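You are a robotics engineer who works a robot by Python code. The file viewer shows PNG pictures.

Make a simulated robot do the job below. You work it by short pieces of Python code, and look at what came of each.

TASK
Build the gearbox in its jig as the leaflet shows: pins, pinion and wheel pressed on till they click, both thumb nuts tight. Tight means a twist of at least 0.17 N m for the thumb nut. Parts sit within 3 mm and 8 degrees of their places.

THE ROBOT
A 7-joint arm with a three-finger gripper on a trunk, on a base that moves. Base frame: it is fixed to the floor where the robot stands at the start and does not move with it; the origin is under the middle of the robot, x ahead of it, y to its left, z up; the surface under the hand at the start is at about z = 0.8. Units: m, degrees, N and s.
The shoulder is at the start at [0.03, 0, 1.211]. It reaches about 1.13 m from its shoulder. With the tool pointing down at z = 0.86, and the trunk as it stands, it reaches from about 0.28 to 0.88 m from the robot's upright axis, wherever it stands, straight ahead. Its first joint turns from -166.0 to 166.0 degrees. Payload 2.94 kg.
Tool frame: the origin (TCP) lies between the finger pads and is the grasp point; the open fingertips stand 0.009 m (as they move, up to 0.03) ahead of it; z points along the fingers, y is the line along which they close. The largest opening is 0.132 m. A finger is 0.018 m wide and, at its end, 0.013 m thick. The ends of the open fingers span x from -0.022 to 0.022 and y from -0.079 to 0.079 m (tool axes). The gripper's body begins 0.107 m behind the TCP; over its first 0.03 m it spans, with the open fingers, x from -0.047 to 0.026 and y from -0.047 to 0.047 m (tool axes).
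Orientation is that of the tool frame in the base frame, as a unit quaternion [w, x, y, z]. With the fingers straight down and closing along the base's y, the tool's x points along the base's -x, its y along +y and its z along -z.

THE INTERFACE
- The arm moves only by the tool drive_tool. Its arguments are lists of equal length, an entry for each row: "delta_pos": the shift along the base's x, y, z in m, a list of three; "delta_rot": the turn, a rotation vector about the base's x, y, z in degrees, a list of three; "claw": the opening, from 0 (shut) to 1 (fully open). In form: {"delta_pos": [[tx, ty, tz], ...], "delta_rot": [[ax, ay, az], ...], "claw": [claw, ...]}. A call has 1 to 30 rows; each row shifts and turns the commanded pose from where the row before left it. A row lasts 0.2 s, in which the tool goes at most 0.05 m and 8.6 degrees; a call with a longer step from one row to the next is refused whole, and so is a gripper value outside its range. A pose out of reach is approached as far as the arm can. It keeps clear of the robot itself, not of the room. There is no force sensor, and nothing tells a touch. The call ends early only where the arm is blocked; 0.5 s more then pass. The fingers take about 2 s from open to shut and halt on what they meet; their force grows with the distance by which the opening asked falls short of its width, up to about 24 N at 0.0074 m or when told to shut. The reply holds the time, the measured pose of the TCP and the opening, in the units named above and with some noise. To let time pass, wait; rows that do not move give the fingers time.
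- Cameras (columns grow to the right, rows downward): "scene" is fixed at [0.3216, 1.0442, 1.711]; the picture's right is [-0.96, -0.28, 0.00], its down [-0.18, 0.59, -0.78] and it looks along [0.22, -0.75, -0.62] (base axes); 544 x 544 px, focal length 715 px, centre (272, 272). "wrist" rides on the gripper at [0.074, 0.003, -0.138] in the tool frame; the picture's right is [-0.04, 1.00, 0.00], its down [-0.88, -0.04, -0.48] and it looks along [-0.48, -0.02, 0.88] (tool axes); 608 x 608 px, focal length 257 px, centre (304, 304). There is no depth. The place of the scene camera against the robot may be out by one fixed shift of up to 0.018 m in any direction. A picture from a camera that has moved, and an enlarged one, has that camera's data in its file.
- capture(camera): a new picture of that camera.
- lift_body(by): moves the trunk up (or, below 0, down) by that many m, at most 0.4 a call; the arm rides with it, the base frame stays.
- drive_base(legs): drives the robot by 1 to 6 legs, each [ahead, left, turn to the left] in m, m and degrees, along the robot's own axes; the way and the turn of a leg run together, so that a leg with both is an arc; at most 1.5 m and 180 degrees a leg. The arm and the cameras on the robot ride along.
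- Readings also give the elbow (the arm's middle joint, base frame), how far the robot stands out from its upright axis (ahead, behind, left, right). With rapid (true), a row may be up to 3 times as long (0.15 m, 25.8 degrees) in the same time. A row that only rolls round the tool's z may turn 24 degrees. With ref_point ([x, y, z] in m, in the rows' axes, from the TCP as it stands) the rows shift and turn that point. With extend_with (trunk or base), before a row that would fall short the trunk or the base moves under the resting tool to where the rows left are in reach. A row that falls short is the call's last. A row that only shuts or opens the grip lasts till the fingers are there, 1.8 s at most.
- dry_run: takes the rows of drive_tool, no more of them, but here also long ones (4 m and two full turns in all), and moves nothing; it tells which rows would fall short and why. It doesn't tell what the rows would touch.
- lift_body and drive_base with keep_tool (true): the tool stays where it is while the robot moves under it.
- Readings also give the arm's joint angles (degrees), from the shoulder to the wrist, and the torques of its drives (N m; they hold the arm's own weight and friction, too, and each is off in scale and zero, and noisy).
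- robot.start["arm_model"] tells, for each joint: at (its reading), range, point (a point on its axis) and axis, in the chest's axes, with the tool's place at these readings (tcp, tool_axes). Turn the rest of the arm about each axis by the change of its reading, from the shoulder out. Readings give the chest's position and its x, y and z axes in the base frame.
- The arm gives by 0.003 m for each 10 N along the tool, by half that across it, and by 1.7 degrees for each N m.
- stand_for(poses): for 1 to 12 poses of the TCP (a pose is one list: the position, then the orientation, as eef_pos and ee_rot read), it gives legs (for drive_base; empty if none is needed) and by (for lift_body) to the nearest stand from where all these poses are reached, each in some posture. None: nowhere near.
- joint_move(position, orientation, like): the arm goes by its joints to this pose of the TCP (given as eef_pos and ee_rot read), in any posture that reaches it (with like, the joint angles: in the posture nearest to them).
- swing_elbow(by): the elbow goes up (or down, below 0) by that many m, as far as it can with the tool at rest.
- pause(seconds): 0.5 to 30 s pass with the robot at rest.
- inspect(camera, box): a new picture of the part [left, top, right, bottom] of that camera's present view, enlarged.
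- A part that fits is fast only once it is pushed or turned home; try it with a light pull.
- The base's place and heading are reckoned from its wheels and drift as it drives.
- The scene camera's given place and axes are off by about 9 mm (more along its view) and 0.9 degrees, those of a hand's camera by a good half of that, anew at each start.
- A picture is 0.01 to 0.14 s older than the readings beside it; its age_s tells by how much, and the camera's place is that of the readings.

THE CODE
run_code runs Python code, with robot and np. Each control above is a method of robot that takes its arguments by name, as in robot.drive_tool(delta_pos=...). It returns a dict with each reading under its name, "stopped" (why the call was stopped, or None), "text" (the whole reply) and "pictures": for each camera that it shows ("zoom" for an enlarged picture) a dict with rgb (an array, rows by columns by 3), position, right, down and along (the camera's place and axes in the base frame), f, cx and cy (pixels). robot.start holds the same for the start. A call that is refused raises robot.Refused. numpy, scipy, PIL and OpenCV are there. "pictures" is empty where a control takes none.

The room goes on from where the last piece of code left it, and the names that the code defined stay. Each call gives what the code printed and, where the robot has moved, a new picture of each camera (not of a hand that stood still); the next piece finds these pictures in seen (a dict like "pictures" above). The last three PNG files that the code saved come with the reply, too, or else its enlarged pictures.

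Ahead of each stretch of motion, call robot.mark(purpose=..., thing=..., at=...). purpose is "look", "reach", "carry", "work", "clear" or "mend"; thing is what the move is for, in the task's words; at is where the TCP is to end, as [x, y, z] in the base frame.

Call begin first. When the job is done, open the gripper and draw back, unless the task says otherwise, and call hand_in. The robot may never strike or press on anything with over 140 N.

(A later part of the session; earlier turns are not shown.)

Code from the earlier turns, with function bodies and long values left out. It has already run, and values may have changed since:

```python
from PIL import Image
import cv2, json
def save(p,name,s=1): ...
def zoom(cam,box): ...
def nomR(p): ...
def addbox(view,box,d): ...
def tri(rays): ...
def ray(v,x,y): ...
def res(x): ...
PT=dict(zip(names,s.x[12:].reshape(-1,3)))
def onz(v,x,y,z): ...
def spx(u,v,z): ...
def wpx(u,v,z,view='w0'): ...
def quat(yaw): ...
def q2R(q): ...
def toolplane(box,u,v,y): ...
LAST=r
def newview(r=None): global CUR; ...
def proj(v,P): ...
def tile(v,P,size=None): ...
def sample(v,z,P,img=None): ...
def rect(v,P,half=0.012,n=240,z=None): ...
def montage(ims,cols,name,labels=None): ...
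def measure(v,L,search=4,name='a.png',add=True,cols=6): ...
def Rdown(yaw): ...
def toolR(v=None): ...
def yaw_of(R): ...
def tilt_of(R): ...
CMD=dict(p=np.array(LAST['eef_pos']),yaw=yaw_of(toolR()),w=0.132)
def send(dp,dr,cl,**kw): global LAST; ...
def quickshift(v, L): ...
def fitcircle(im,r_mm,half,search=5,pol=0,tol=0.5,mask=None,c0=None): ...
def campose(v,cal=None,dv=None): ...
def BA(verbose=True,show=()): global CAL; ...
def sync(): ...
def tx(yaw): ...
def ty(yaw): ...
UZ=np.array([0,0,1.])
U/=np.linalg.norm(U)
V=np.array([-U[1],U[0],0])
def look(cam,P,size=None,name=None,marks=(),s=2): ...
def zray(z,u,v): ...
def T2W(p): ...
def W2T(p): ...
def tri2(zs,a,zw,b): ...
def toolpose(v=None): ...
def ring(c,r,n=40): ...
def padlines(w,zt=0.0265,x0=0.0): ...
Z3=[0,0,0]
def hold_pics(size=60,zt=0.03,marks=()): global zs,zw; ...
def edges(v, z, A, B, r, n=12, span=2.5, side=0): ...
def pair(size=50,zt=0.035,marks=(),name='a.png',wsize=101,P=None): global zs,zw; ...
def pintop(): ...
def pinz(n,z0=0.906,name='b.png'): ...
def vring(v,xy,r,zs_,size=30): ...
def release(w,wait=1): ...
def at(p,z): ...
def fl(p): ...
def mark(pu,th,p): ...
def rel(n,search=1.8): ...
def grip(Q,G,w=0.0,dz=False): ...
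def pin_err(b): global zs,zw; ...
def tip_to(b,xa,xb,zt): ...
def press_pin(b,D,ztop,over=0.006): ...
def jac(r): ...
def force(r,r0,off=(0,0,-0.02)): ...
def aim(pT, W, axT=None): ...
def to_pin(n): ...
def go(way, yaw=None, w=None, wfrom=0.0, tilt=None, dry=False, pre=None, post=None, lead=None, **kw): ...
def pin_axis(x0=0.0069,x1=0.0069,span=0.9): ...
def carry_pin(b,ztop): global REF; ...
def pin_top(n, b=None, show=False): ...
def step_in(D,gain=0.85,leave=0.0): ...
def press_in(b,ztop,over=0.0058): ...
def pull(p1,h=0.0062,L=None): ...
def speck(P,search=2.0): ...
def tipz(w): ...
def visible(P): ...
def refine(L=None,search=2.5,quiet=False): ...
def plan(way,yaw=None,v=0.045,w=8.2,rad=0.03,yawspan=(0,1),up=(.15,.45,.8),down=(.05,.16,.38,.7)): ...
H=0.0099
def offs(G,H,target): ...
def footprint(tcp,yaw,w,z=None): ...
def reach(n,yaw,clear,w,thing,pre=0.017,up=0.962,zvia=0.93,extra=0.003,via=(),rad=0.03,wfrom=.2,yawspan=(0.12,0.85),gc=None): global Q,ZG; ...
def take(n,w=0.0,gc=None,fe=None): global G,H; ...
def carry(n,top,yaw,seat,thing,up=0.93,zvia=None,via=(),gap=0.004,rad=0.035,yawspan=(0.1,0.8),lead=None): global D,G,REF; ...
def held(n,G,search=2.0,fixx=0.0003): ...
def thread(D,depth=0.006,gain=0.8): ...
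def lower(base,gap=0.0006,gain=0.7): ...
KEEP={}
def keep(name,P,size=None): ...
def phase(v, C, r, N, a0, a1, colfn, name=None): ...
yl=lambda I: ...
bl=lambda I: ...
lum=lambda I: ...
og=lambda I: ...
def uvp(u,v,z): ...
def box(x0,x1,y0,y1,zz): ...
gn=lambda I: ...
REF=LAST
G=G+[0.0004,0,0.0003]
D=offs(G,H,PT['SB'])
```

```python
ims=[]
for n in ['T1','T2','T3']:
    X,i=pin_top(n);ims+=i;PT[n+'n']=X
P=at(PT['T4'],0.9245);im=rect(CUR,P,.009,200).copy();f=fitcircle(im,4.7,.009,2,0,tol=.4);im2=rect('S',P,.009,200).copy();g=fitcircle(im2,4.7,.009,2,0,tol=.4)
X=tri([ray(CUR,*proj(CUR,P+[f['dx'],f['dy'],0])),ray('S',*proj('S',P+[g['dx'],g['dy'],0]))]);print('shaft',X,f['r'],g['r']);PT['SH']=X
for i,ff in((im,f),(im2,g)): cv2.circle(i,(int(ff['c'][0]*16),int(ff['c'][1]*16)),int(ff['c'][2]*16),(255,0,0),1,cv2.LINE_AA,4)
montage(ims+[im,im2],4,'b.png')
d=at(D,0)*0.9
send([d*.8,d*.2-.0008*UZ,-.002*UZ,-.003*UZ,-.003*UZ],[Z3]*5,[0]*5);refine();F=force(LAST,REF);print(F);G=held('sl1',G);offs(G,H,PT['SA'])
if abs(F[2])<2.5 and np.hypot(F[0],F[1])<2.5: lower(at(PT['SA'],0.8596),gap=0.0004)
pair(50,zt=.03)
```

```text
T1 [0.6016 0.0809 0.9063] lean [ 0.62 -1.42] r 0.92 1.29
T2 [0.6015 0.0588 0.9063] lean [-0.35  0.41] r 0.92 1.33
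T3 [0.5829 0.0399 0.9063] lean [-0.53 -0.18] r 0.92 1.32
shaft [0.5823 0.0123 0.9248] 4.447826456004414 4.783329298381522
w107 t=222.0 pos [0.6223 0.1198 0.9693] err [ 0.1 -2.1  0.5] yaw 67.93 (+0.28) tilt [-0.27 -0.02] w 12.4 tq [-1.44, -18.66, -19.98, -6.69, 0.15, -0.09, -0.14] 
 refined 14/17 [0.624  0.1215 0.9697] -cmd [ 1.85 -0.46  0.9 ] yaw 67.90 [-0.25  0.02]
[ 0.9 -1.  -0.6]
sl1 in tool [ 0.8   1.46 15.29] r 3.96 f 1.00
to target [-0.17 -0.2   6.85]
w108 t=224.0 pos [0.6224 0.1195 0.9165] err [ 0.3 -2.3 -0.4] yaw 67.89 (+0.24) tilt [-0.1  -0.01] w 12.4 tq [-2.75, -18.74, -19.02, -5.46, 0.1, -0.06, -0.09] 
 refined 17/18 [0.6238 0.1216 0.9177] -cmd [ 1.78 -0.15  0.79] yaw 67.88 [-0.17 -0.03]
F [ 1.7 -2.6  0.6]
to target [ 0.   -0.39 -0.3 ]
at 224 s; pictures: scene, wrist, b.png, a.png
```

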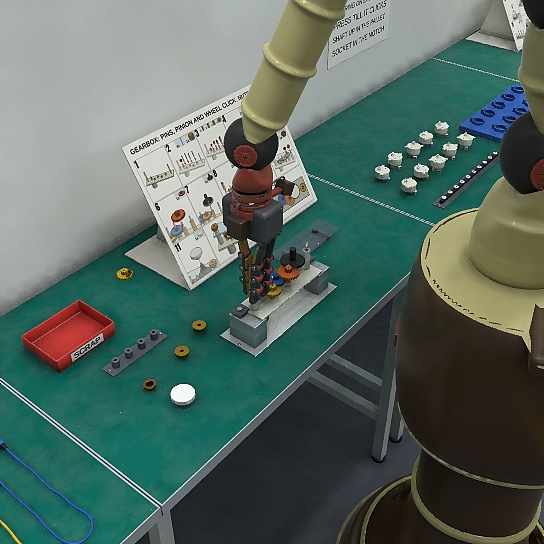

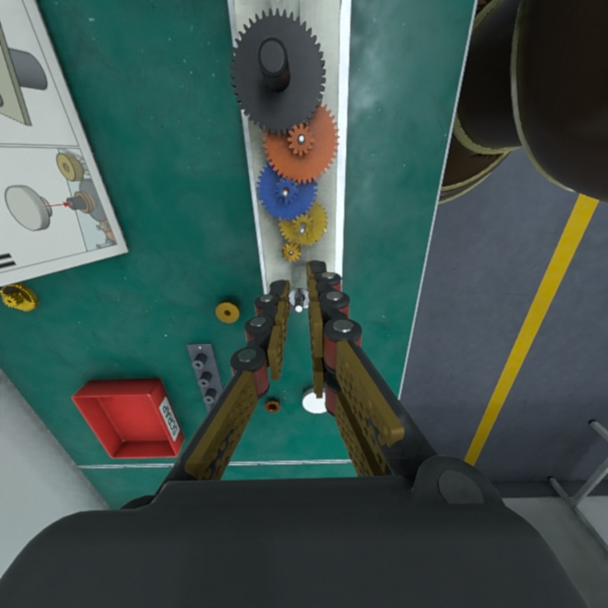

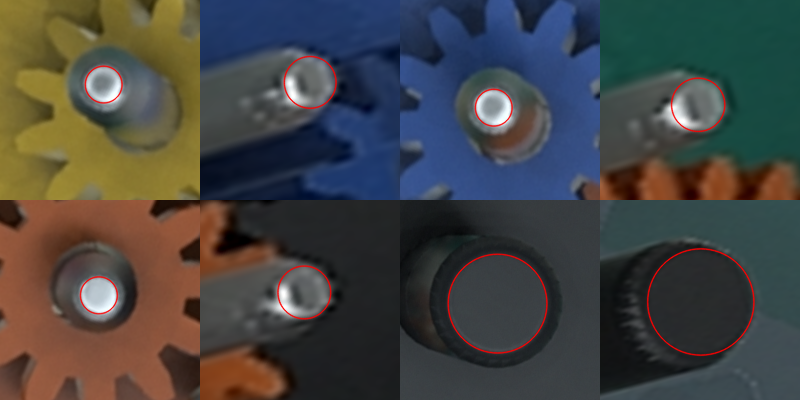

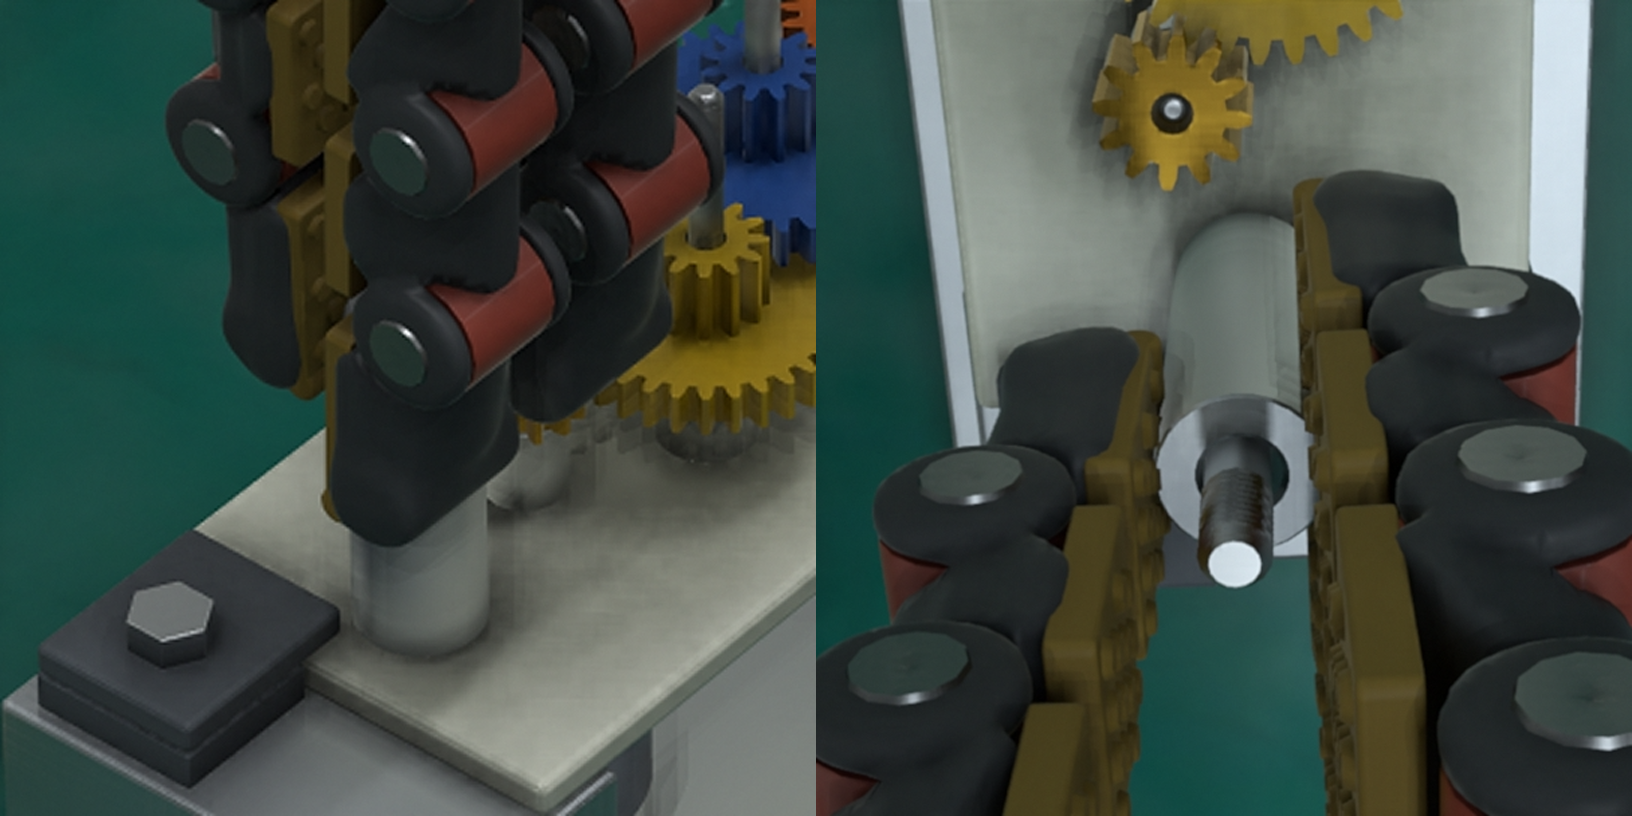

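```python
def strip(v,tiles,C,zz,hu=0.105,hv=0.04,k=7,A=None,B=None):
    A=U if A is None else A;B=V if B is None else B
    gu=(np.arange(int(2*hu*1000*k))+.5)/k/1000-hu;gv=hv-(np.arange(int(2*hv*1000*k))+.5)/k/1000
    P=at(C,zz)+gu[None,:,None]*A+gv[:,None,None]*B
    out=np.zeros(P.shape[:2]+(3,),'u1');best=np.full(P.shape[:2],1e9)
    xy=proj(v,P.reshape(-1,3)).reshape(P.shape[0],P.shape[1],2)
    for z in tiles:
        px=xy*z['f']+[z['cx'],z['cy']];n=z['rgb'].shape[0];d=np.abs(px-n/2).max(-1)/(n/2)
        m=(d<0.99)&(d<best);im=sample(v,z,P);out[m]=im[m];best[m]=d[m]
    return out
def enh(im,g=3.0):
    f=im.astype('f4');m=cv2.GaussianBlur(f,(0,0),40);return np.clip((f-m)*g+m*0.6+60,0,255).astype('u1')
C0=np.array([0.578,-0.15,0])
SC=[tile('S',at(C0+U*u,0.817),50) for u in(-.07,-.02,.03,.08)]
a=strip('w101',[KEEP[('w101',n)] for n in('covA','covM','covB')],C0,0.817)
b=strip('w74',[KEEP[('w74',n)] for n in('cov1','cov2','cov3')],C0,0.817)
c=strip('S',SC,C0,0.817)
Image.fromarray(np.vstack([enh(a),enh(b),enh(c)])).save('a.png')
```

```text
at 224 s; pictures: a.png
```

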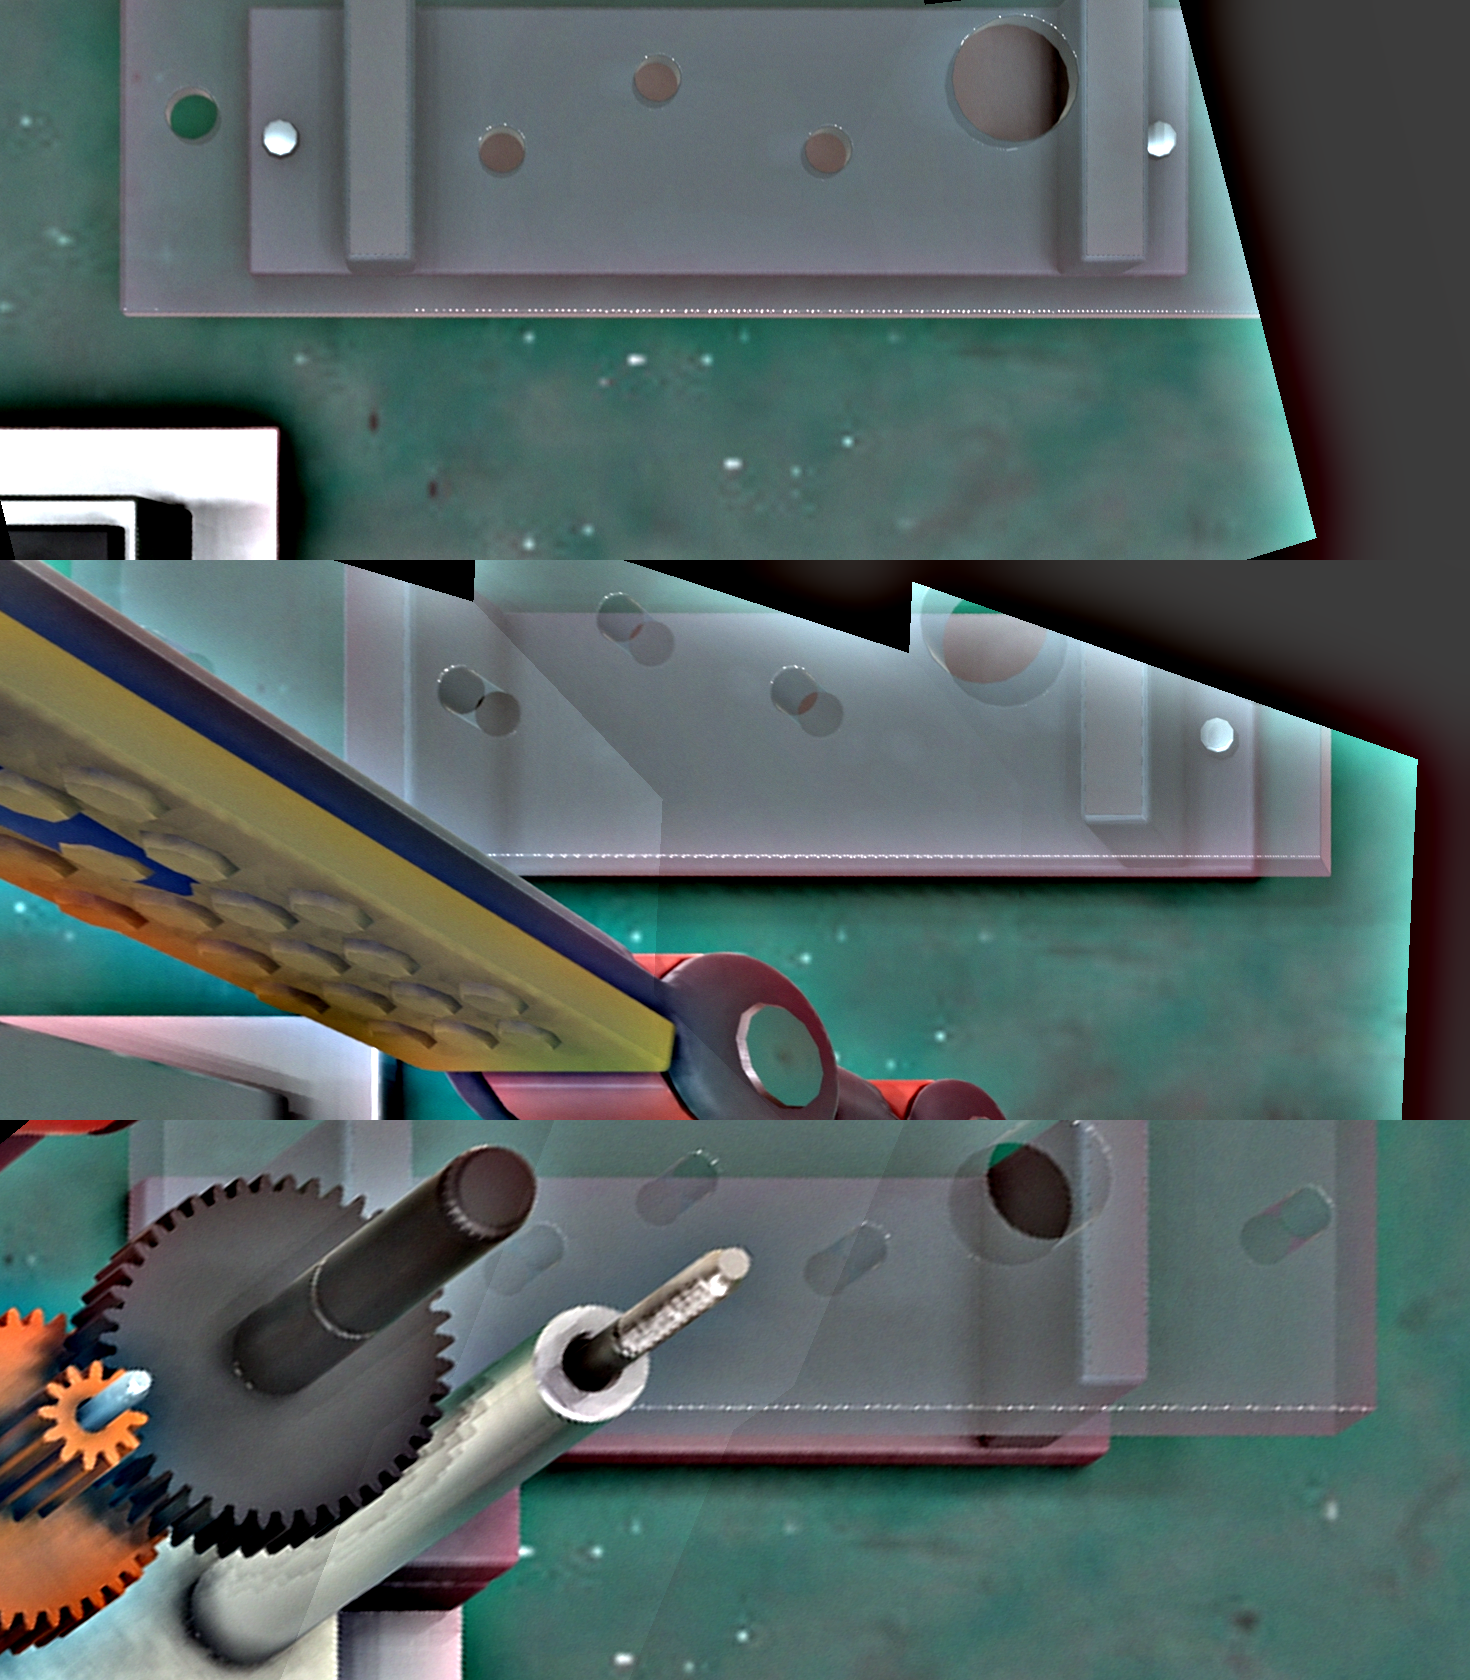

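```python
CC=at(C0-0.001*U+0.0232*V,0.8172);ZG=0.8385;yaw=67.55
t=at(CC-Rdown(yaw)@np.array([0.0008,0.0002,0]),ZG+0.004)
mark('reach','cover plate',at(t,ZG))
go([at(CMD['p'],0.975),at(t,0.975)-0.075*U-0.02*V,at(t,0.905),t],pre=0.020,w=0.070,wfrom=.2,rad=.04,yaw=yaw)
refine()
def cover_model(C,ang=0,tilt=(0,0),th=0.005):
    # outline and holes, bottom face; C = middle between the stud holes
    a=np.radians(ang);A=U*np.cos(a)+np.cross(UZ,U)*np.sin(a);B=V*np.cos(a)+np.cross(UZ,V)*np.sin(a)
    f=lambda u,v:np.array(C)+A*u/1000+B*v/1000+UZ*(u*np.tan(np.radians(tilt[0]))+v*np.tan(np.radians(tilt[1])))/1000
    return f
HOLES={'hA':(-76.1,0,3.6),'h1':(-32.3,-5,3.2),'h2':(-10.5,5,3.2),'h3':(13.5,-5,3.2),'h4':(39.6,5,9),'hB':(76.1,0,3.6)}
def cover_marks(f,top=True):
    m=[ring(f(u,v),r/1000) for u,v,r in HOLES.values()]+[np.array([f(u,v) for u,v in[(-86.1,-28.2),(86.1,-28.2),(86.1,28.2),(-86.1,28.2),(-86.1,-28.2)]])]
    return m
f=cover_model(CC)
TW=[tile(CUR,f(u,0),101) for u in(-75,-30,10,40,62,80)]+[tile(CUR,f(u,v),101) for u in(40,70) for v in(-22,22)]
a=strip(CUR,[z for z in TW if z is not None],CC,0.8172)
SC=[tile('S',f(u,0),50) for u in(-70,-20,30,75)];c=strip('S',SC,CC,0.8172)
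def draw(im,k=7,hu=105,hv=40):
    im=im.copy()
    for u,v,r in HOLES.values(): cv2.circle(im,(int((u+hu)*k*16-8),int((hv-v)*k*16-8)),int(r*k*16),(255,0,255),1,cv2.LINE_AA,4)
    cv2.rectangle(im,(int((hu-86.1)*k),int((hv-28.2)*k)),(int((hu+86.1)*k),int((hv+28.2)*k)),(255,0,255),1);return im
Image.fromarray(np.vstack([draw(enh(a)),draw(enh(c))])).save('a.png')
```

```text
w109 t=228.5 pos [ 0.5999 -0.1591  0.8445] err [-0.4 -1.9  2. ] yaw 67.83 (+0.28) tilt [0.07 0.09] w 69.7 tq [-1.64, -24.31, -20.3, -4.58, -0.1, -0.19, -0.05] 
 refined 14/14 [ 0.6024 -0.1582  0.8436] -cmd [ 2.06 -0.99  1.06] yaw 67.72 [0.12 0.06]
at 229 s; pictures: scene, wrist, a.png
```

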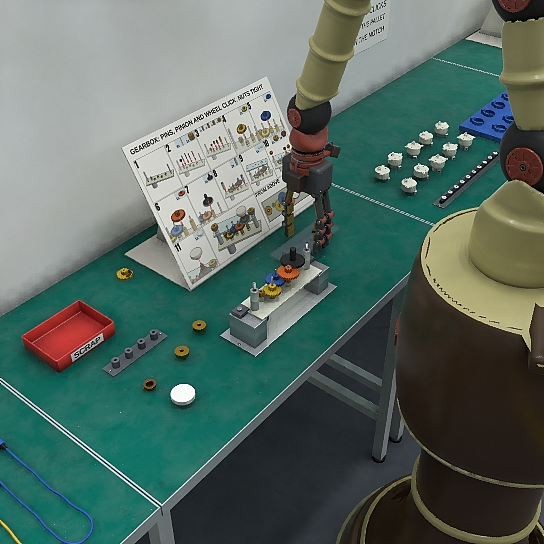

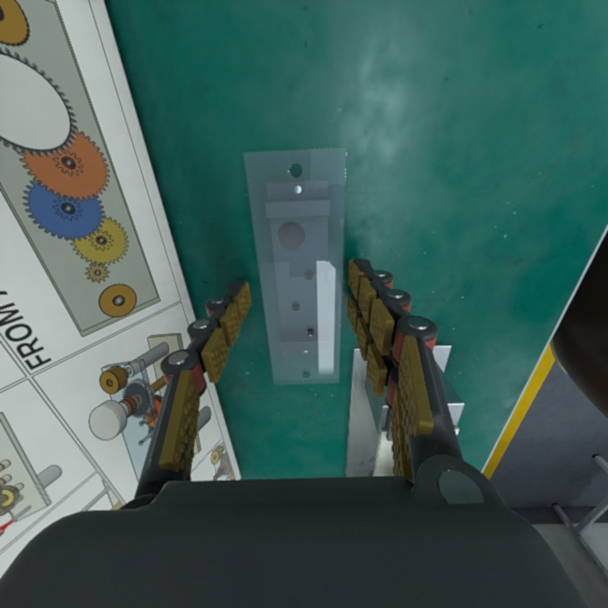

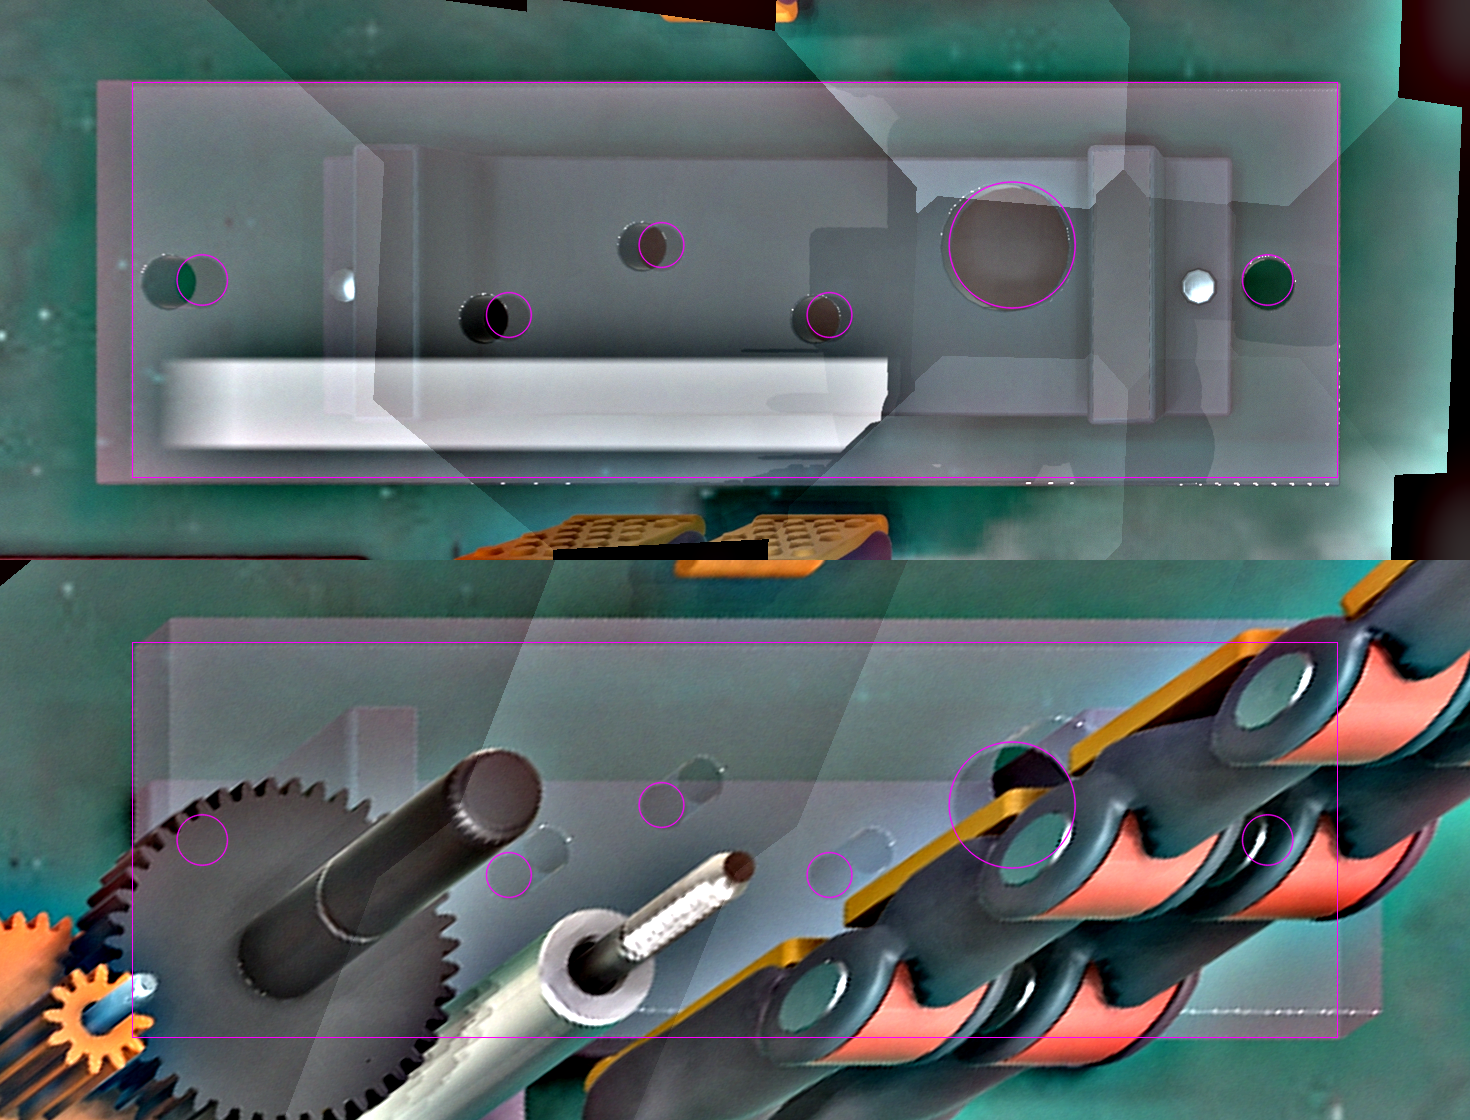

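```python
CC=CC-0.0003*V
p,R=toolpose();d=at(CC-R@np.array([0.0008,0.0002,0]),ZG)-p;d[:2]*=0.9;print(d)
send([d,Z3,Z3],[Z3]*3,[0.070,0.044,0.044]);refine()
def cov_pics(Cw,f,name='a.png',scene=True,extra=None):
    TW=[tile(CUR,f(u,0),s) for u,s in((-70,101),(-10,130),(45,140),(75,140))]
    a=draw(enh(strip(CUR,[z for z in TW if z is not None],Cw,Cw[2]),2.2));L=[a]
    if scene:
        SC=[tile('S',f(u,0),60) for u in(-55,0,55)];L.append(draw(enh(strip('S',SC,Cw,Cw[2]),2.2)))
    Image.fromarray(np.vstack(L)).save(name)
cov_pics(CC,cover_model(CC));GCV=W2T(CC);print(GCV)
```

```text
[-0.0021  0.001  -0.0051]
w110 t=229.8 pos [ 0.5997 -0.1586  0.8379] err [ 1.5 -2.4  0.5] yaw 67.77 (+0.22) tilt [0.17 0.16] w 55.5 tq [-1.43, -23.82, -20.22, -4.86, -0.09, -0.17, -0.15] 
 refined 15/15 [ 0.5998 -0.157   0.8378] -cmd [ 1.55 -0.77  0.35] yaw 67.74 [0.2  0.15]
[ 0.0008 -0.0002  0.0206]
at 230 s; pictures: scene, wrist, a.png
```

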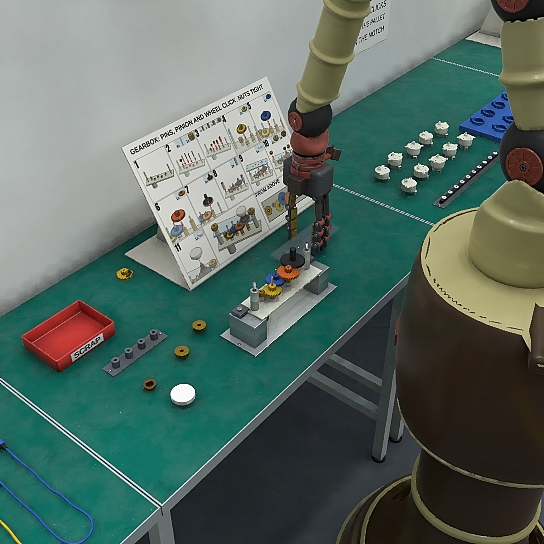

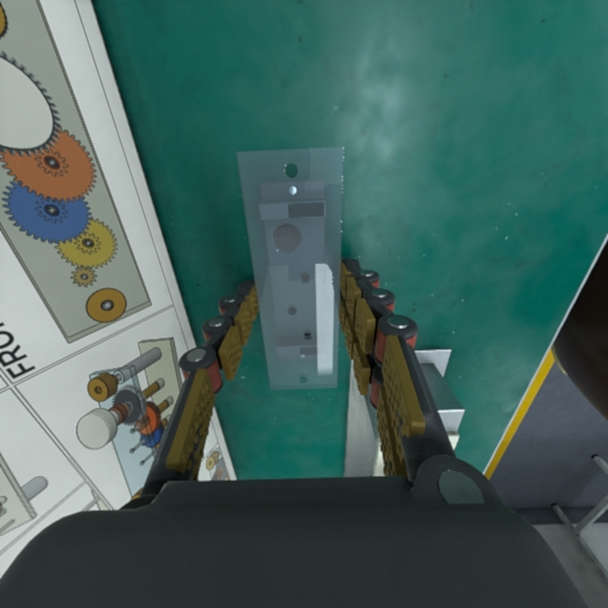

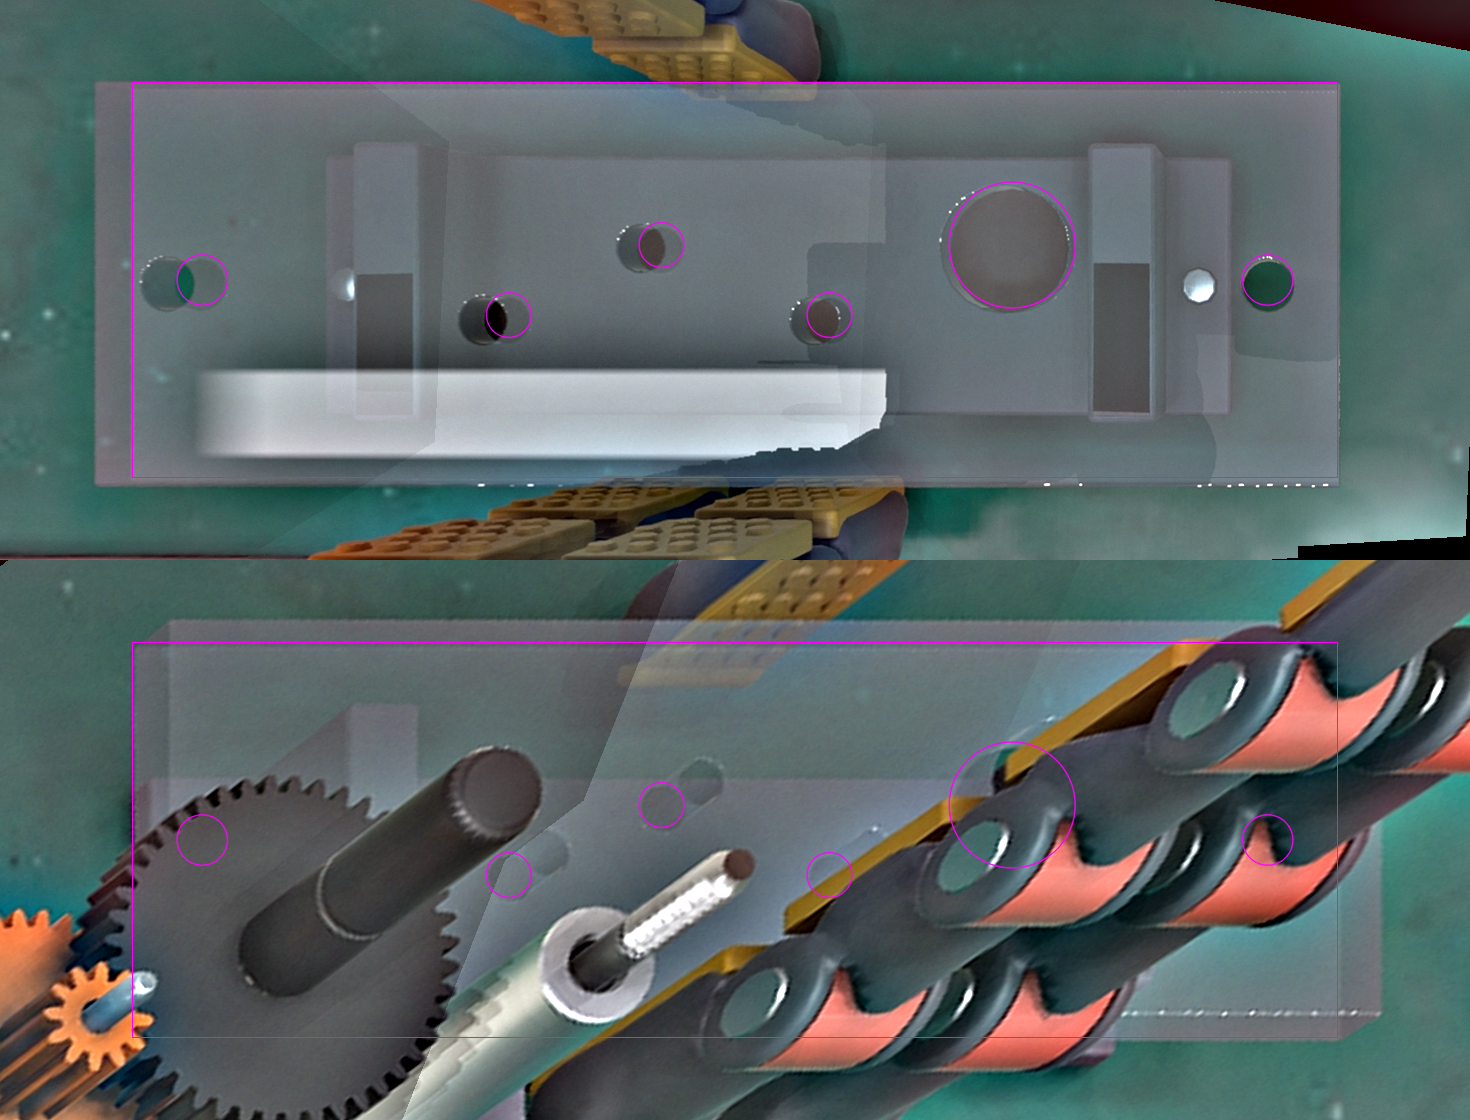

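```python
GCV=np.array([0.0008,0.0002,0.0206]);JC=(PT['SA']+PT['SB'])/2;yaw=67.58
t=at(JC,0.9280)-Rdown(yaw)@GCV-np.array([0.0011,-0.0002,0.001]);mark('carry','cover plate',at(t,0.9021+0.0206))
go([at(CMD['p'],0.975),at(t,0.975),t],rad=.03,yaw=yaw,v=0.03);refine();REF=LAST
Cw=T2W(GCV);print('to target',(at(JC,0.9187)-Cw)*1e3)
ang=yaw_of(toolpose()[1])-67.74
cov_pics(Cw,cover_model(Cw,ang))
z=look('scene',Cw,120,'b.png',cover_marks(cover_model(Cw,ang)),s=2)
```

```text
w111 t=234.2 pos [0.5935 0.0485 0.9483] err [ 0.9 -3.   0.7] yaw 67.72 (+0.14) tilt [0.2  0.16] w 55.5 tq [-1.13, -17.58, -19.26, -6.09, -0.1, -0.17, -0.04] 
 refined 17/17 [0.594  0.0504 0.948 ] -cmd [ 1.41 -1.09  0.37] yaw 67.74 [0.14 0.19]
to target [-0.2405  0.8403 -8.6698]
at 234 s; pictures: scene, wrist, a.png, b.png
```

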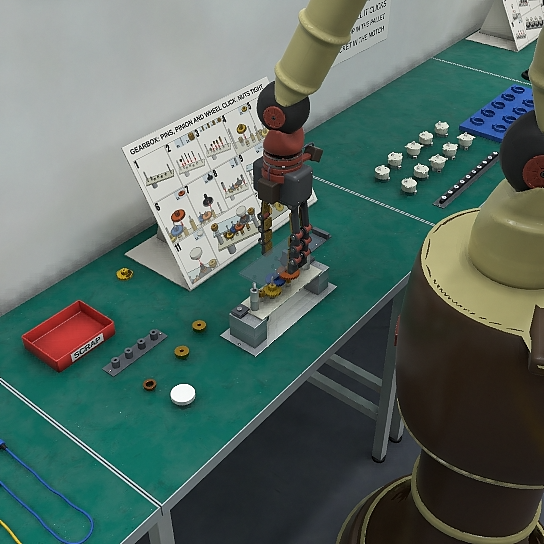

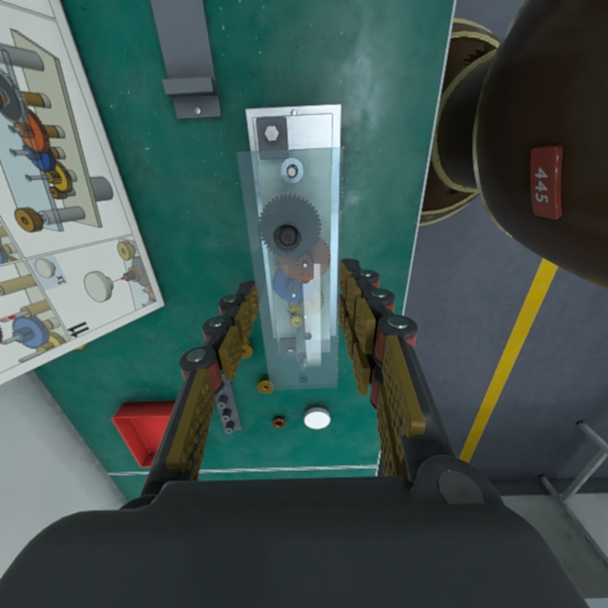

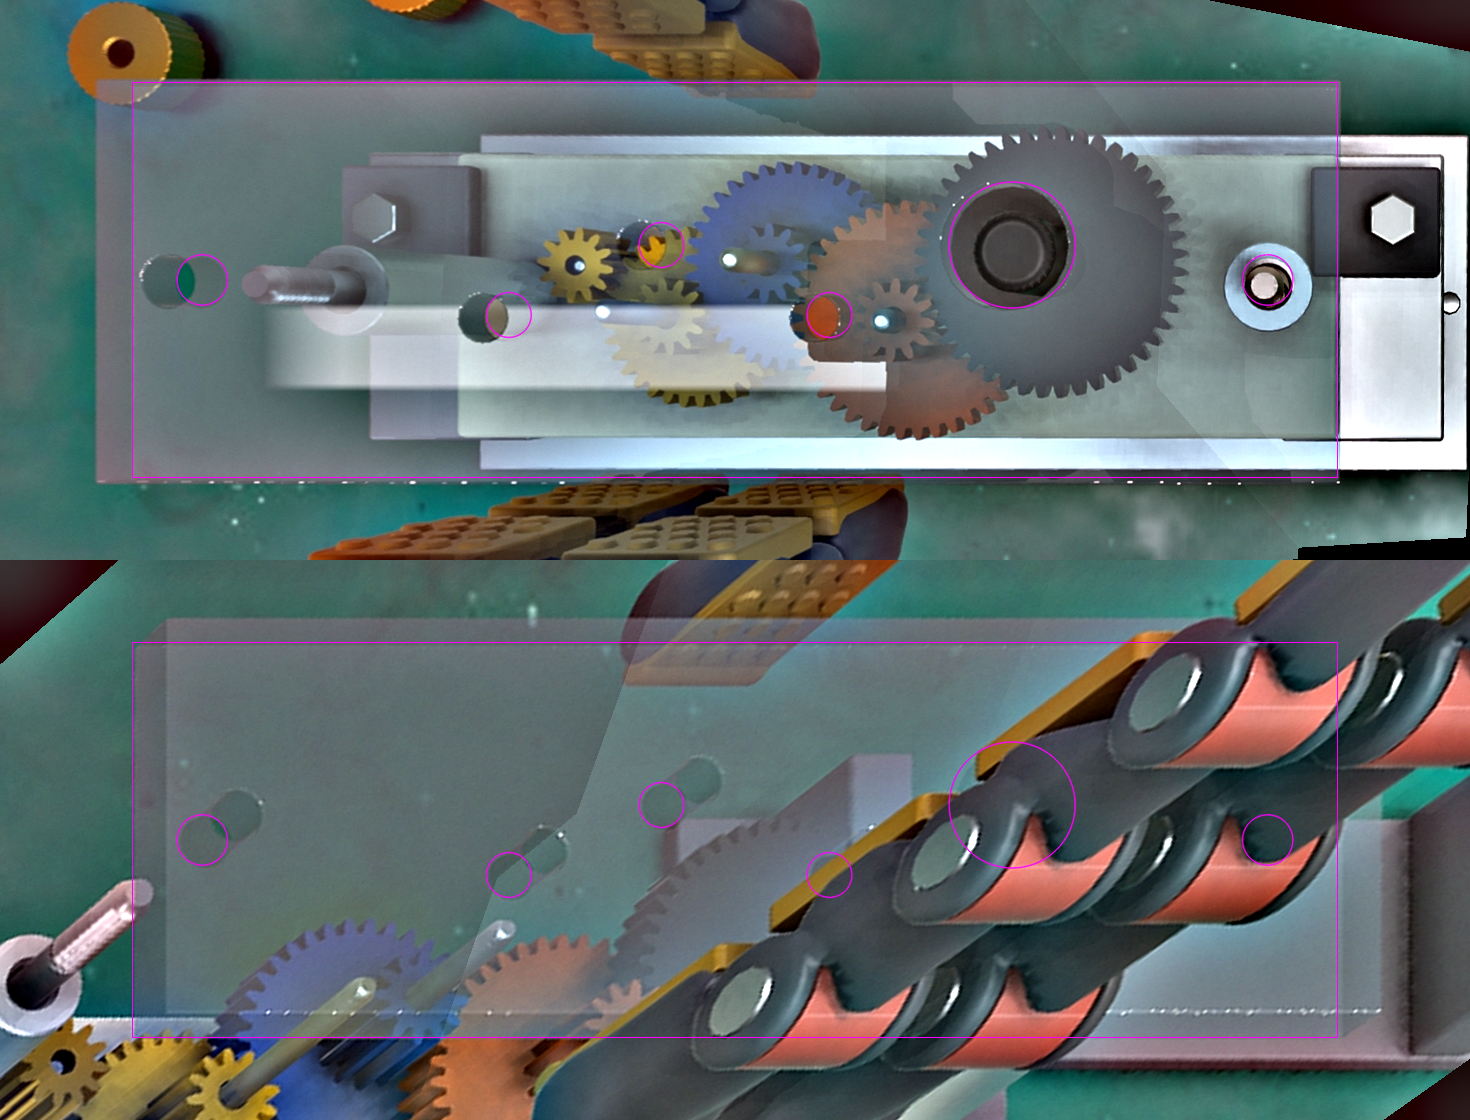

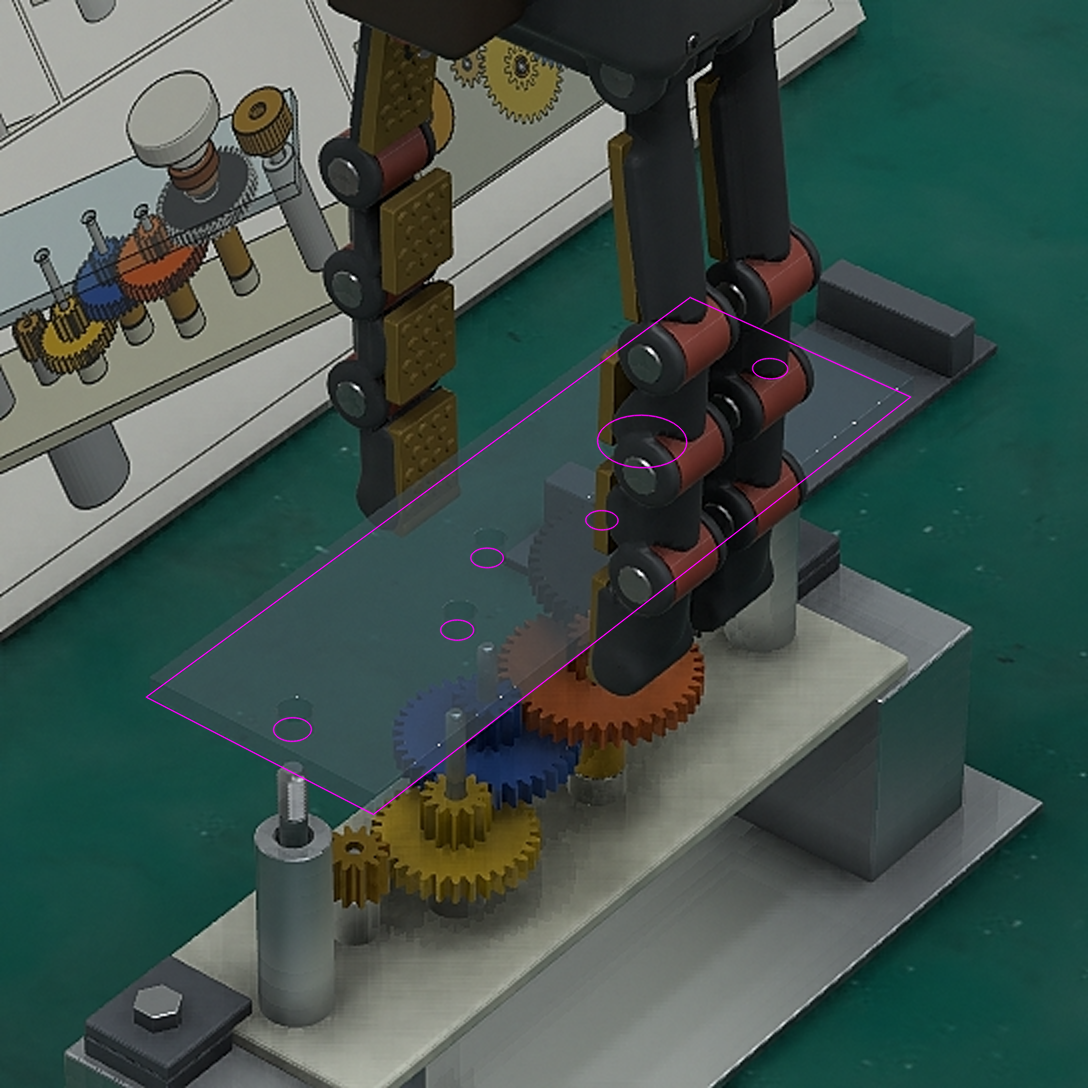

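```python
TG=JC+np.array([0.00013,-0.00028,0])
d=at(TG-Cw,0)*0.8;h=Cw[2]-0.9105
send([d*.7-.003*UZ,d*.3-.004*UZ]+[-(h-.007)/3*UZ]*3,[Z3]*5,[0.044]*5);refine();F=force(LAST,REF);Cw=T2W(GCV);print(F,(at(TG,0.9021)-Cw)*1e3)
if abs(F[2])<3 and np.hypot(F[0],F[1])<4:
    d=at(TG-Cw,0)*0.6;h=Cw[2]-0.9016
    send([d-.0025*UZ]+[-(h-.0025)/3*UZ]*3,[Z3]*4,[0.044]*4);refine();F=force(LAST,REF);Cw=T2W(GCV);print(F,(at(TG,0.9021)-Cw)*1e3)
cov_pics(Cw,cover_model(Cw))
z=look('scene',Cw,120,'b.png',[],s=2)
```

```text
w112 t=235.6 pos [0.5931 0.0501 0.9314] err [ 0.6 -1.9  0.7] yaw 67.76 (+0.18) tilt [0.12 0.07] w 55.5 tq [-1.19, -17.87, -19.17, -5.72, -0.07, -0.04, -0.03] 
 refined 18/18 [0.5946 0.0508 0.9307] -cmd [ 2.12 -1.19 -0.03] yaw 67.74 [0.12 0.2 ]
[ 0.5 -0.3 -0.6] [-0.7364  0.2236 -7.9961]
w113 t=236.7 pos [0.5939 0.0506 0.9233] err [ 1.8 -1.5  1.1] yaw 67.73 (+0.15) tilt [0.1 0.1] w 55.5 tq [-1.43, -17.81, -19.05, -5.51, 0.21, -0.17, -0.4] 
 refined 18/18 [0.5942 0.0519 0.9227] -cmd [ 2.14 -0.2   0.47] yaw 67.76 [0.14 0.13]
[ 0.1 -1.7  0.3] [-0.3355 -0.9135  0.0008]
at 237 s; pictures: scene, wrist, a.png, b.png
```

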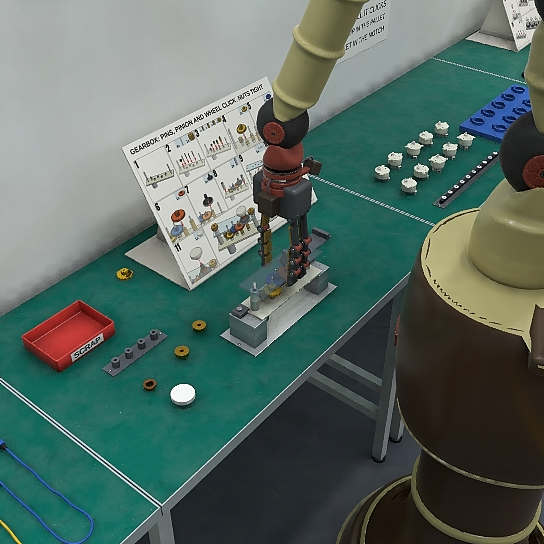

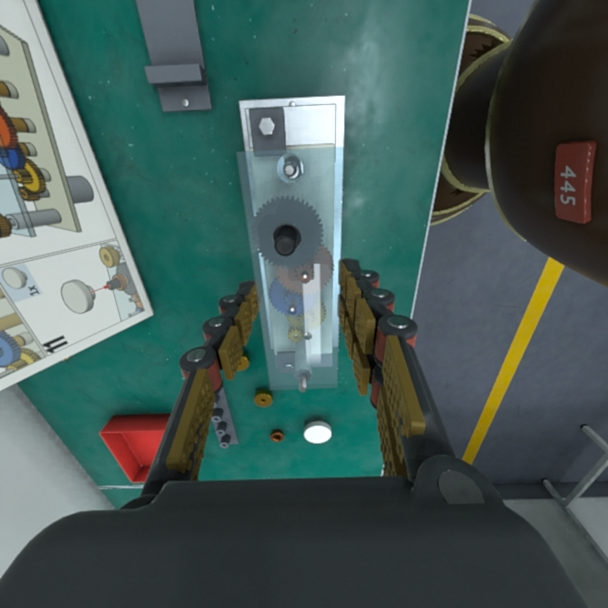

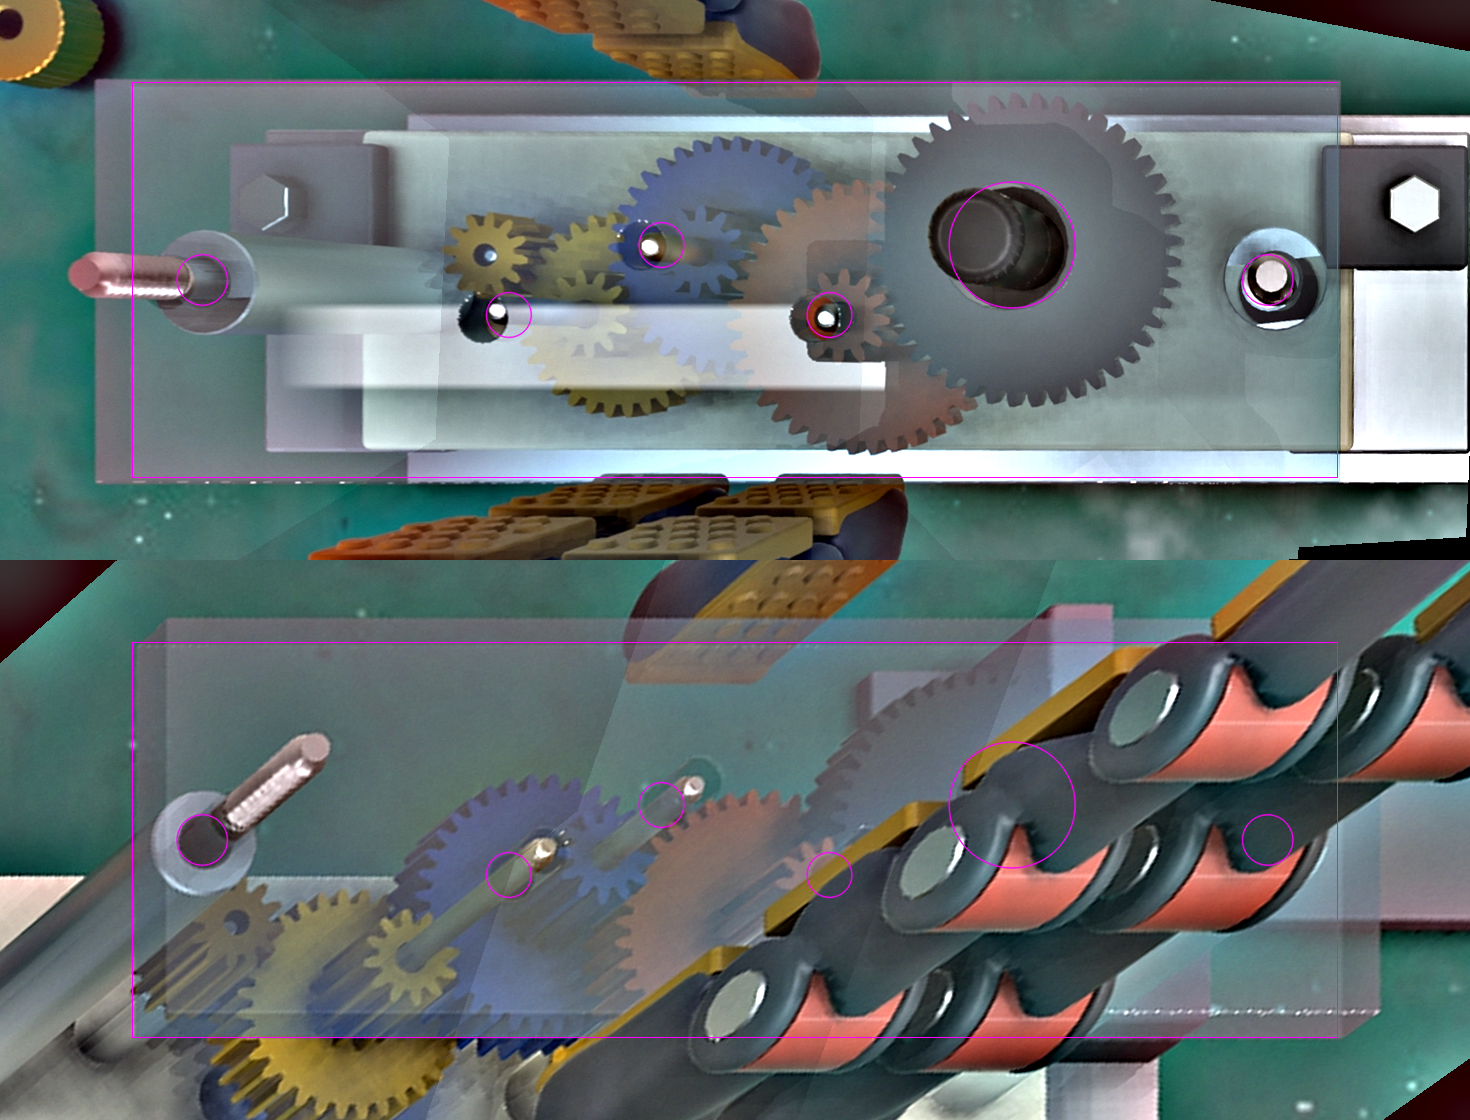

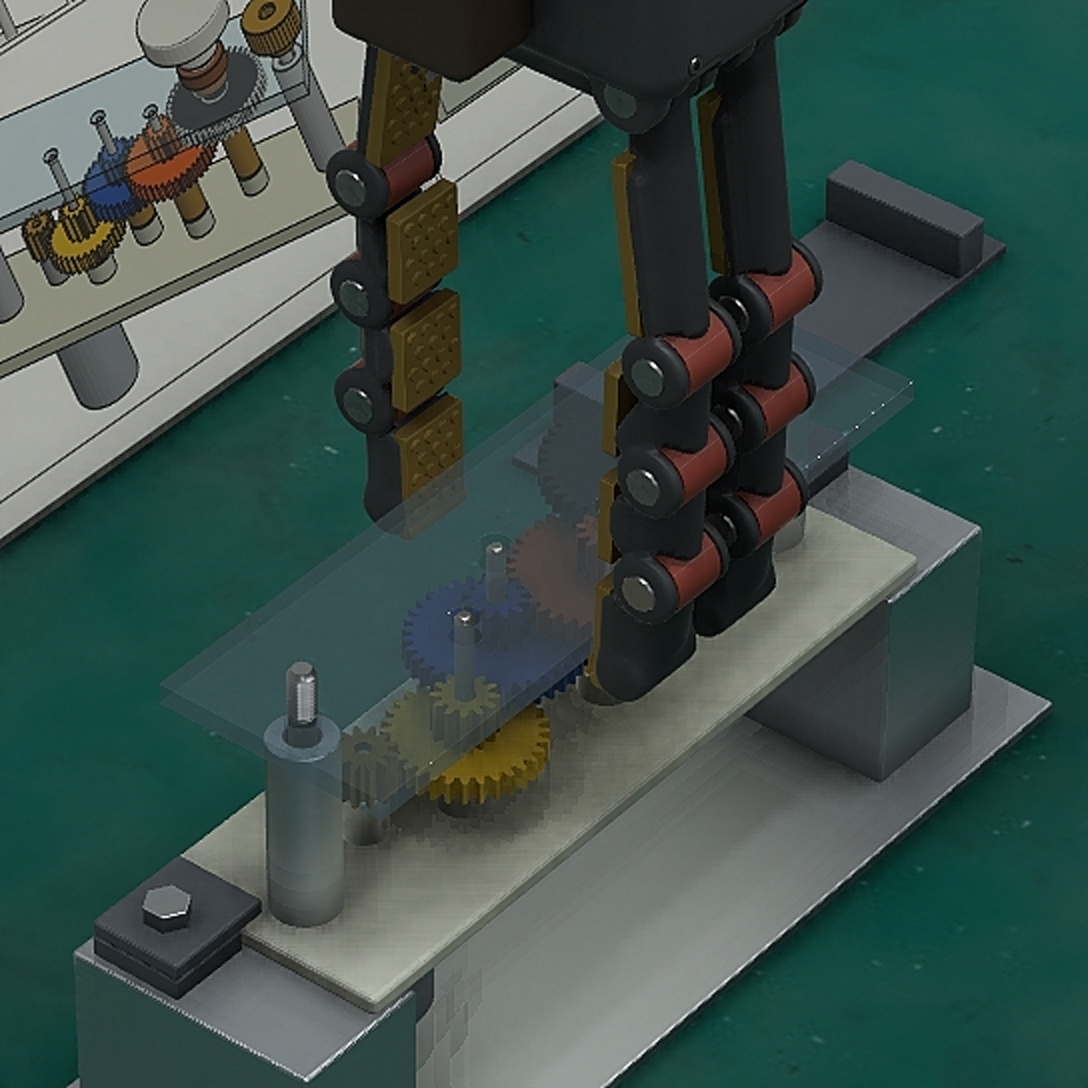

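```python
z=robot.inspect(camera='wrist',box=[0,0,130,130])['pictures']['zoom']['rgb']
z2=robot.inspect(camera='wrist',box=[0,150,130,280])['pictures']['zoom']['rgb']
z3=robot.inspect(camera='wrist',box=[30,220,160,350])['pictures']['zoom']['rgb']
z4=robot.inspect(camera='scene',box=[215,200,275,260])['pictures']['zoom']['rgb']
Image.fromarray(np.hstack([z,z2,z3])).save('a.png')
ims=[look('scene',PT[n]-.005*UZ,30,None,[],s=1)['im'] for n in('nut1','nut2','bush','wheel')]
ims+=[cv2.resize(look('wrist',PT[n]-.005*UZ,50,None,[],s=1)['im'],(544,544)) for n in('nut1','nut2','bush','wheel')]
montage(ims,4,'b.png')
```

```text
at 237 s; pictures: a.png
```

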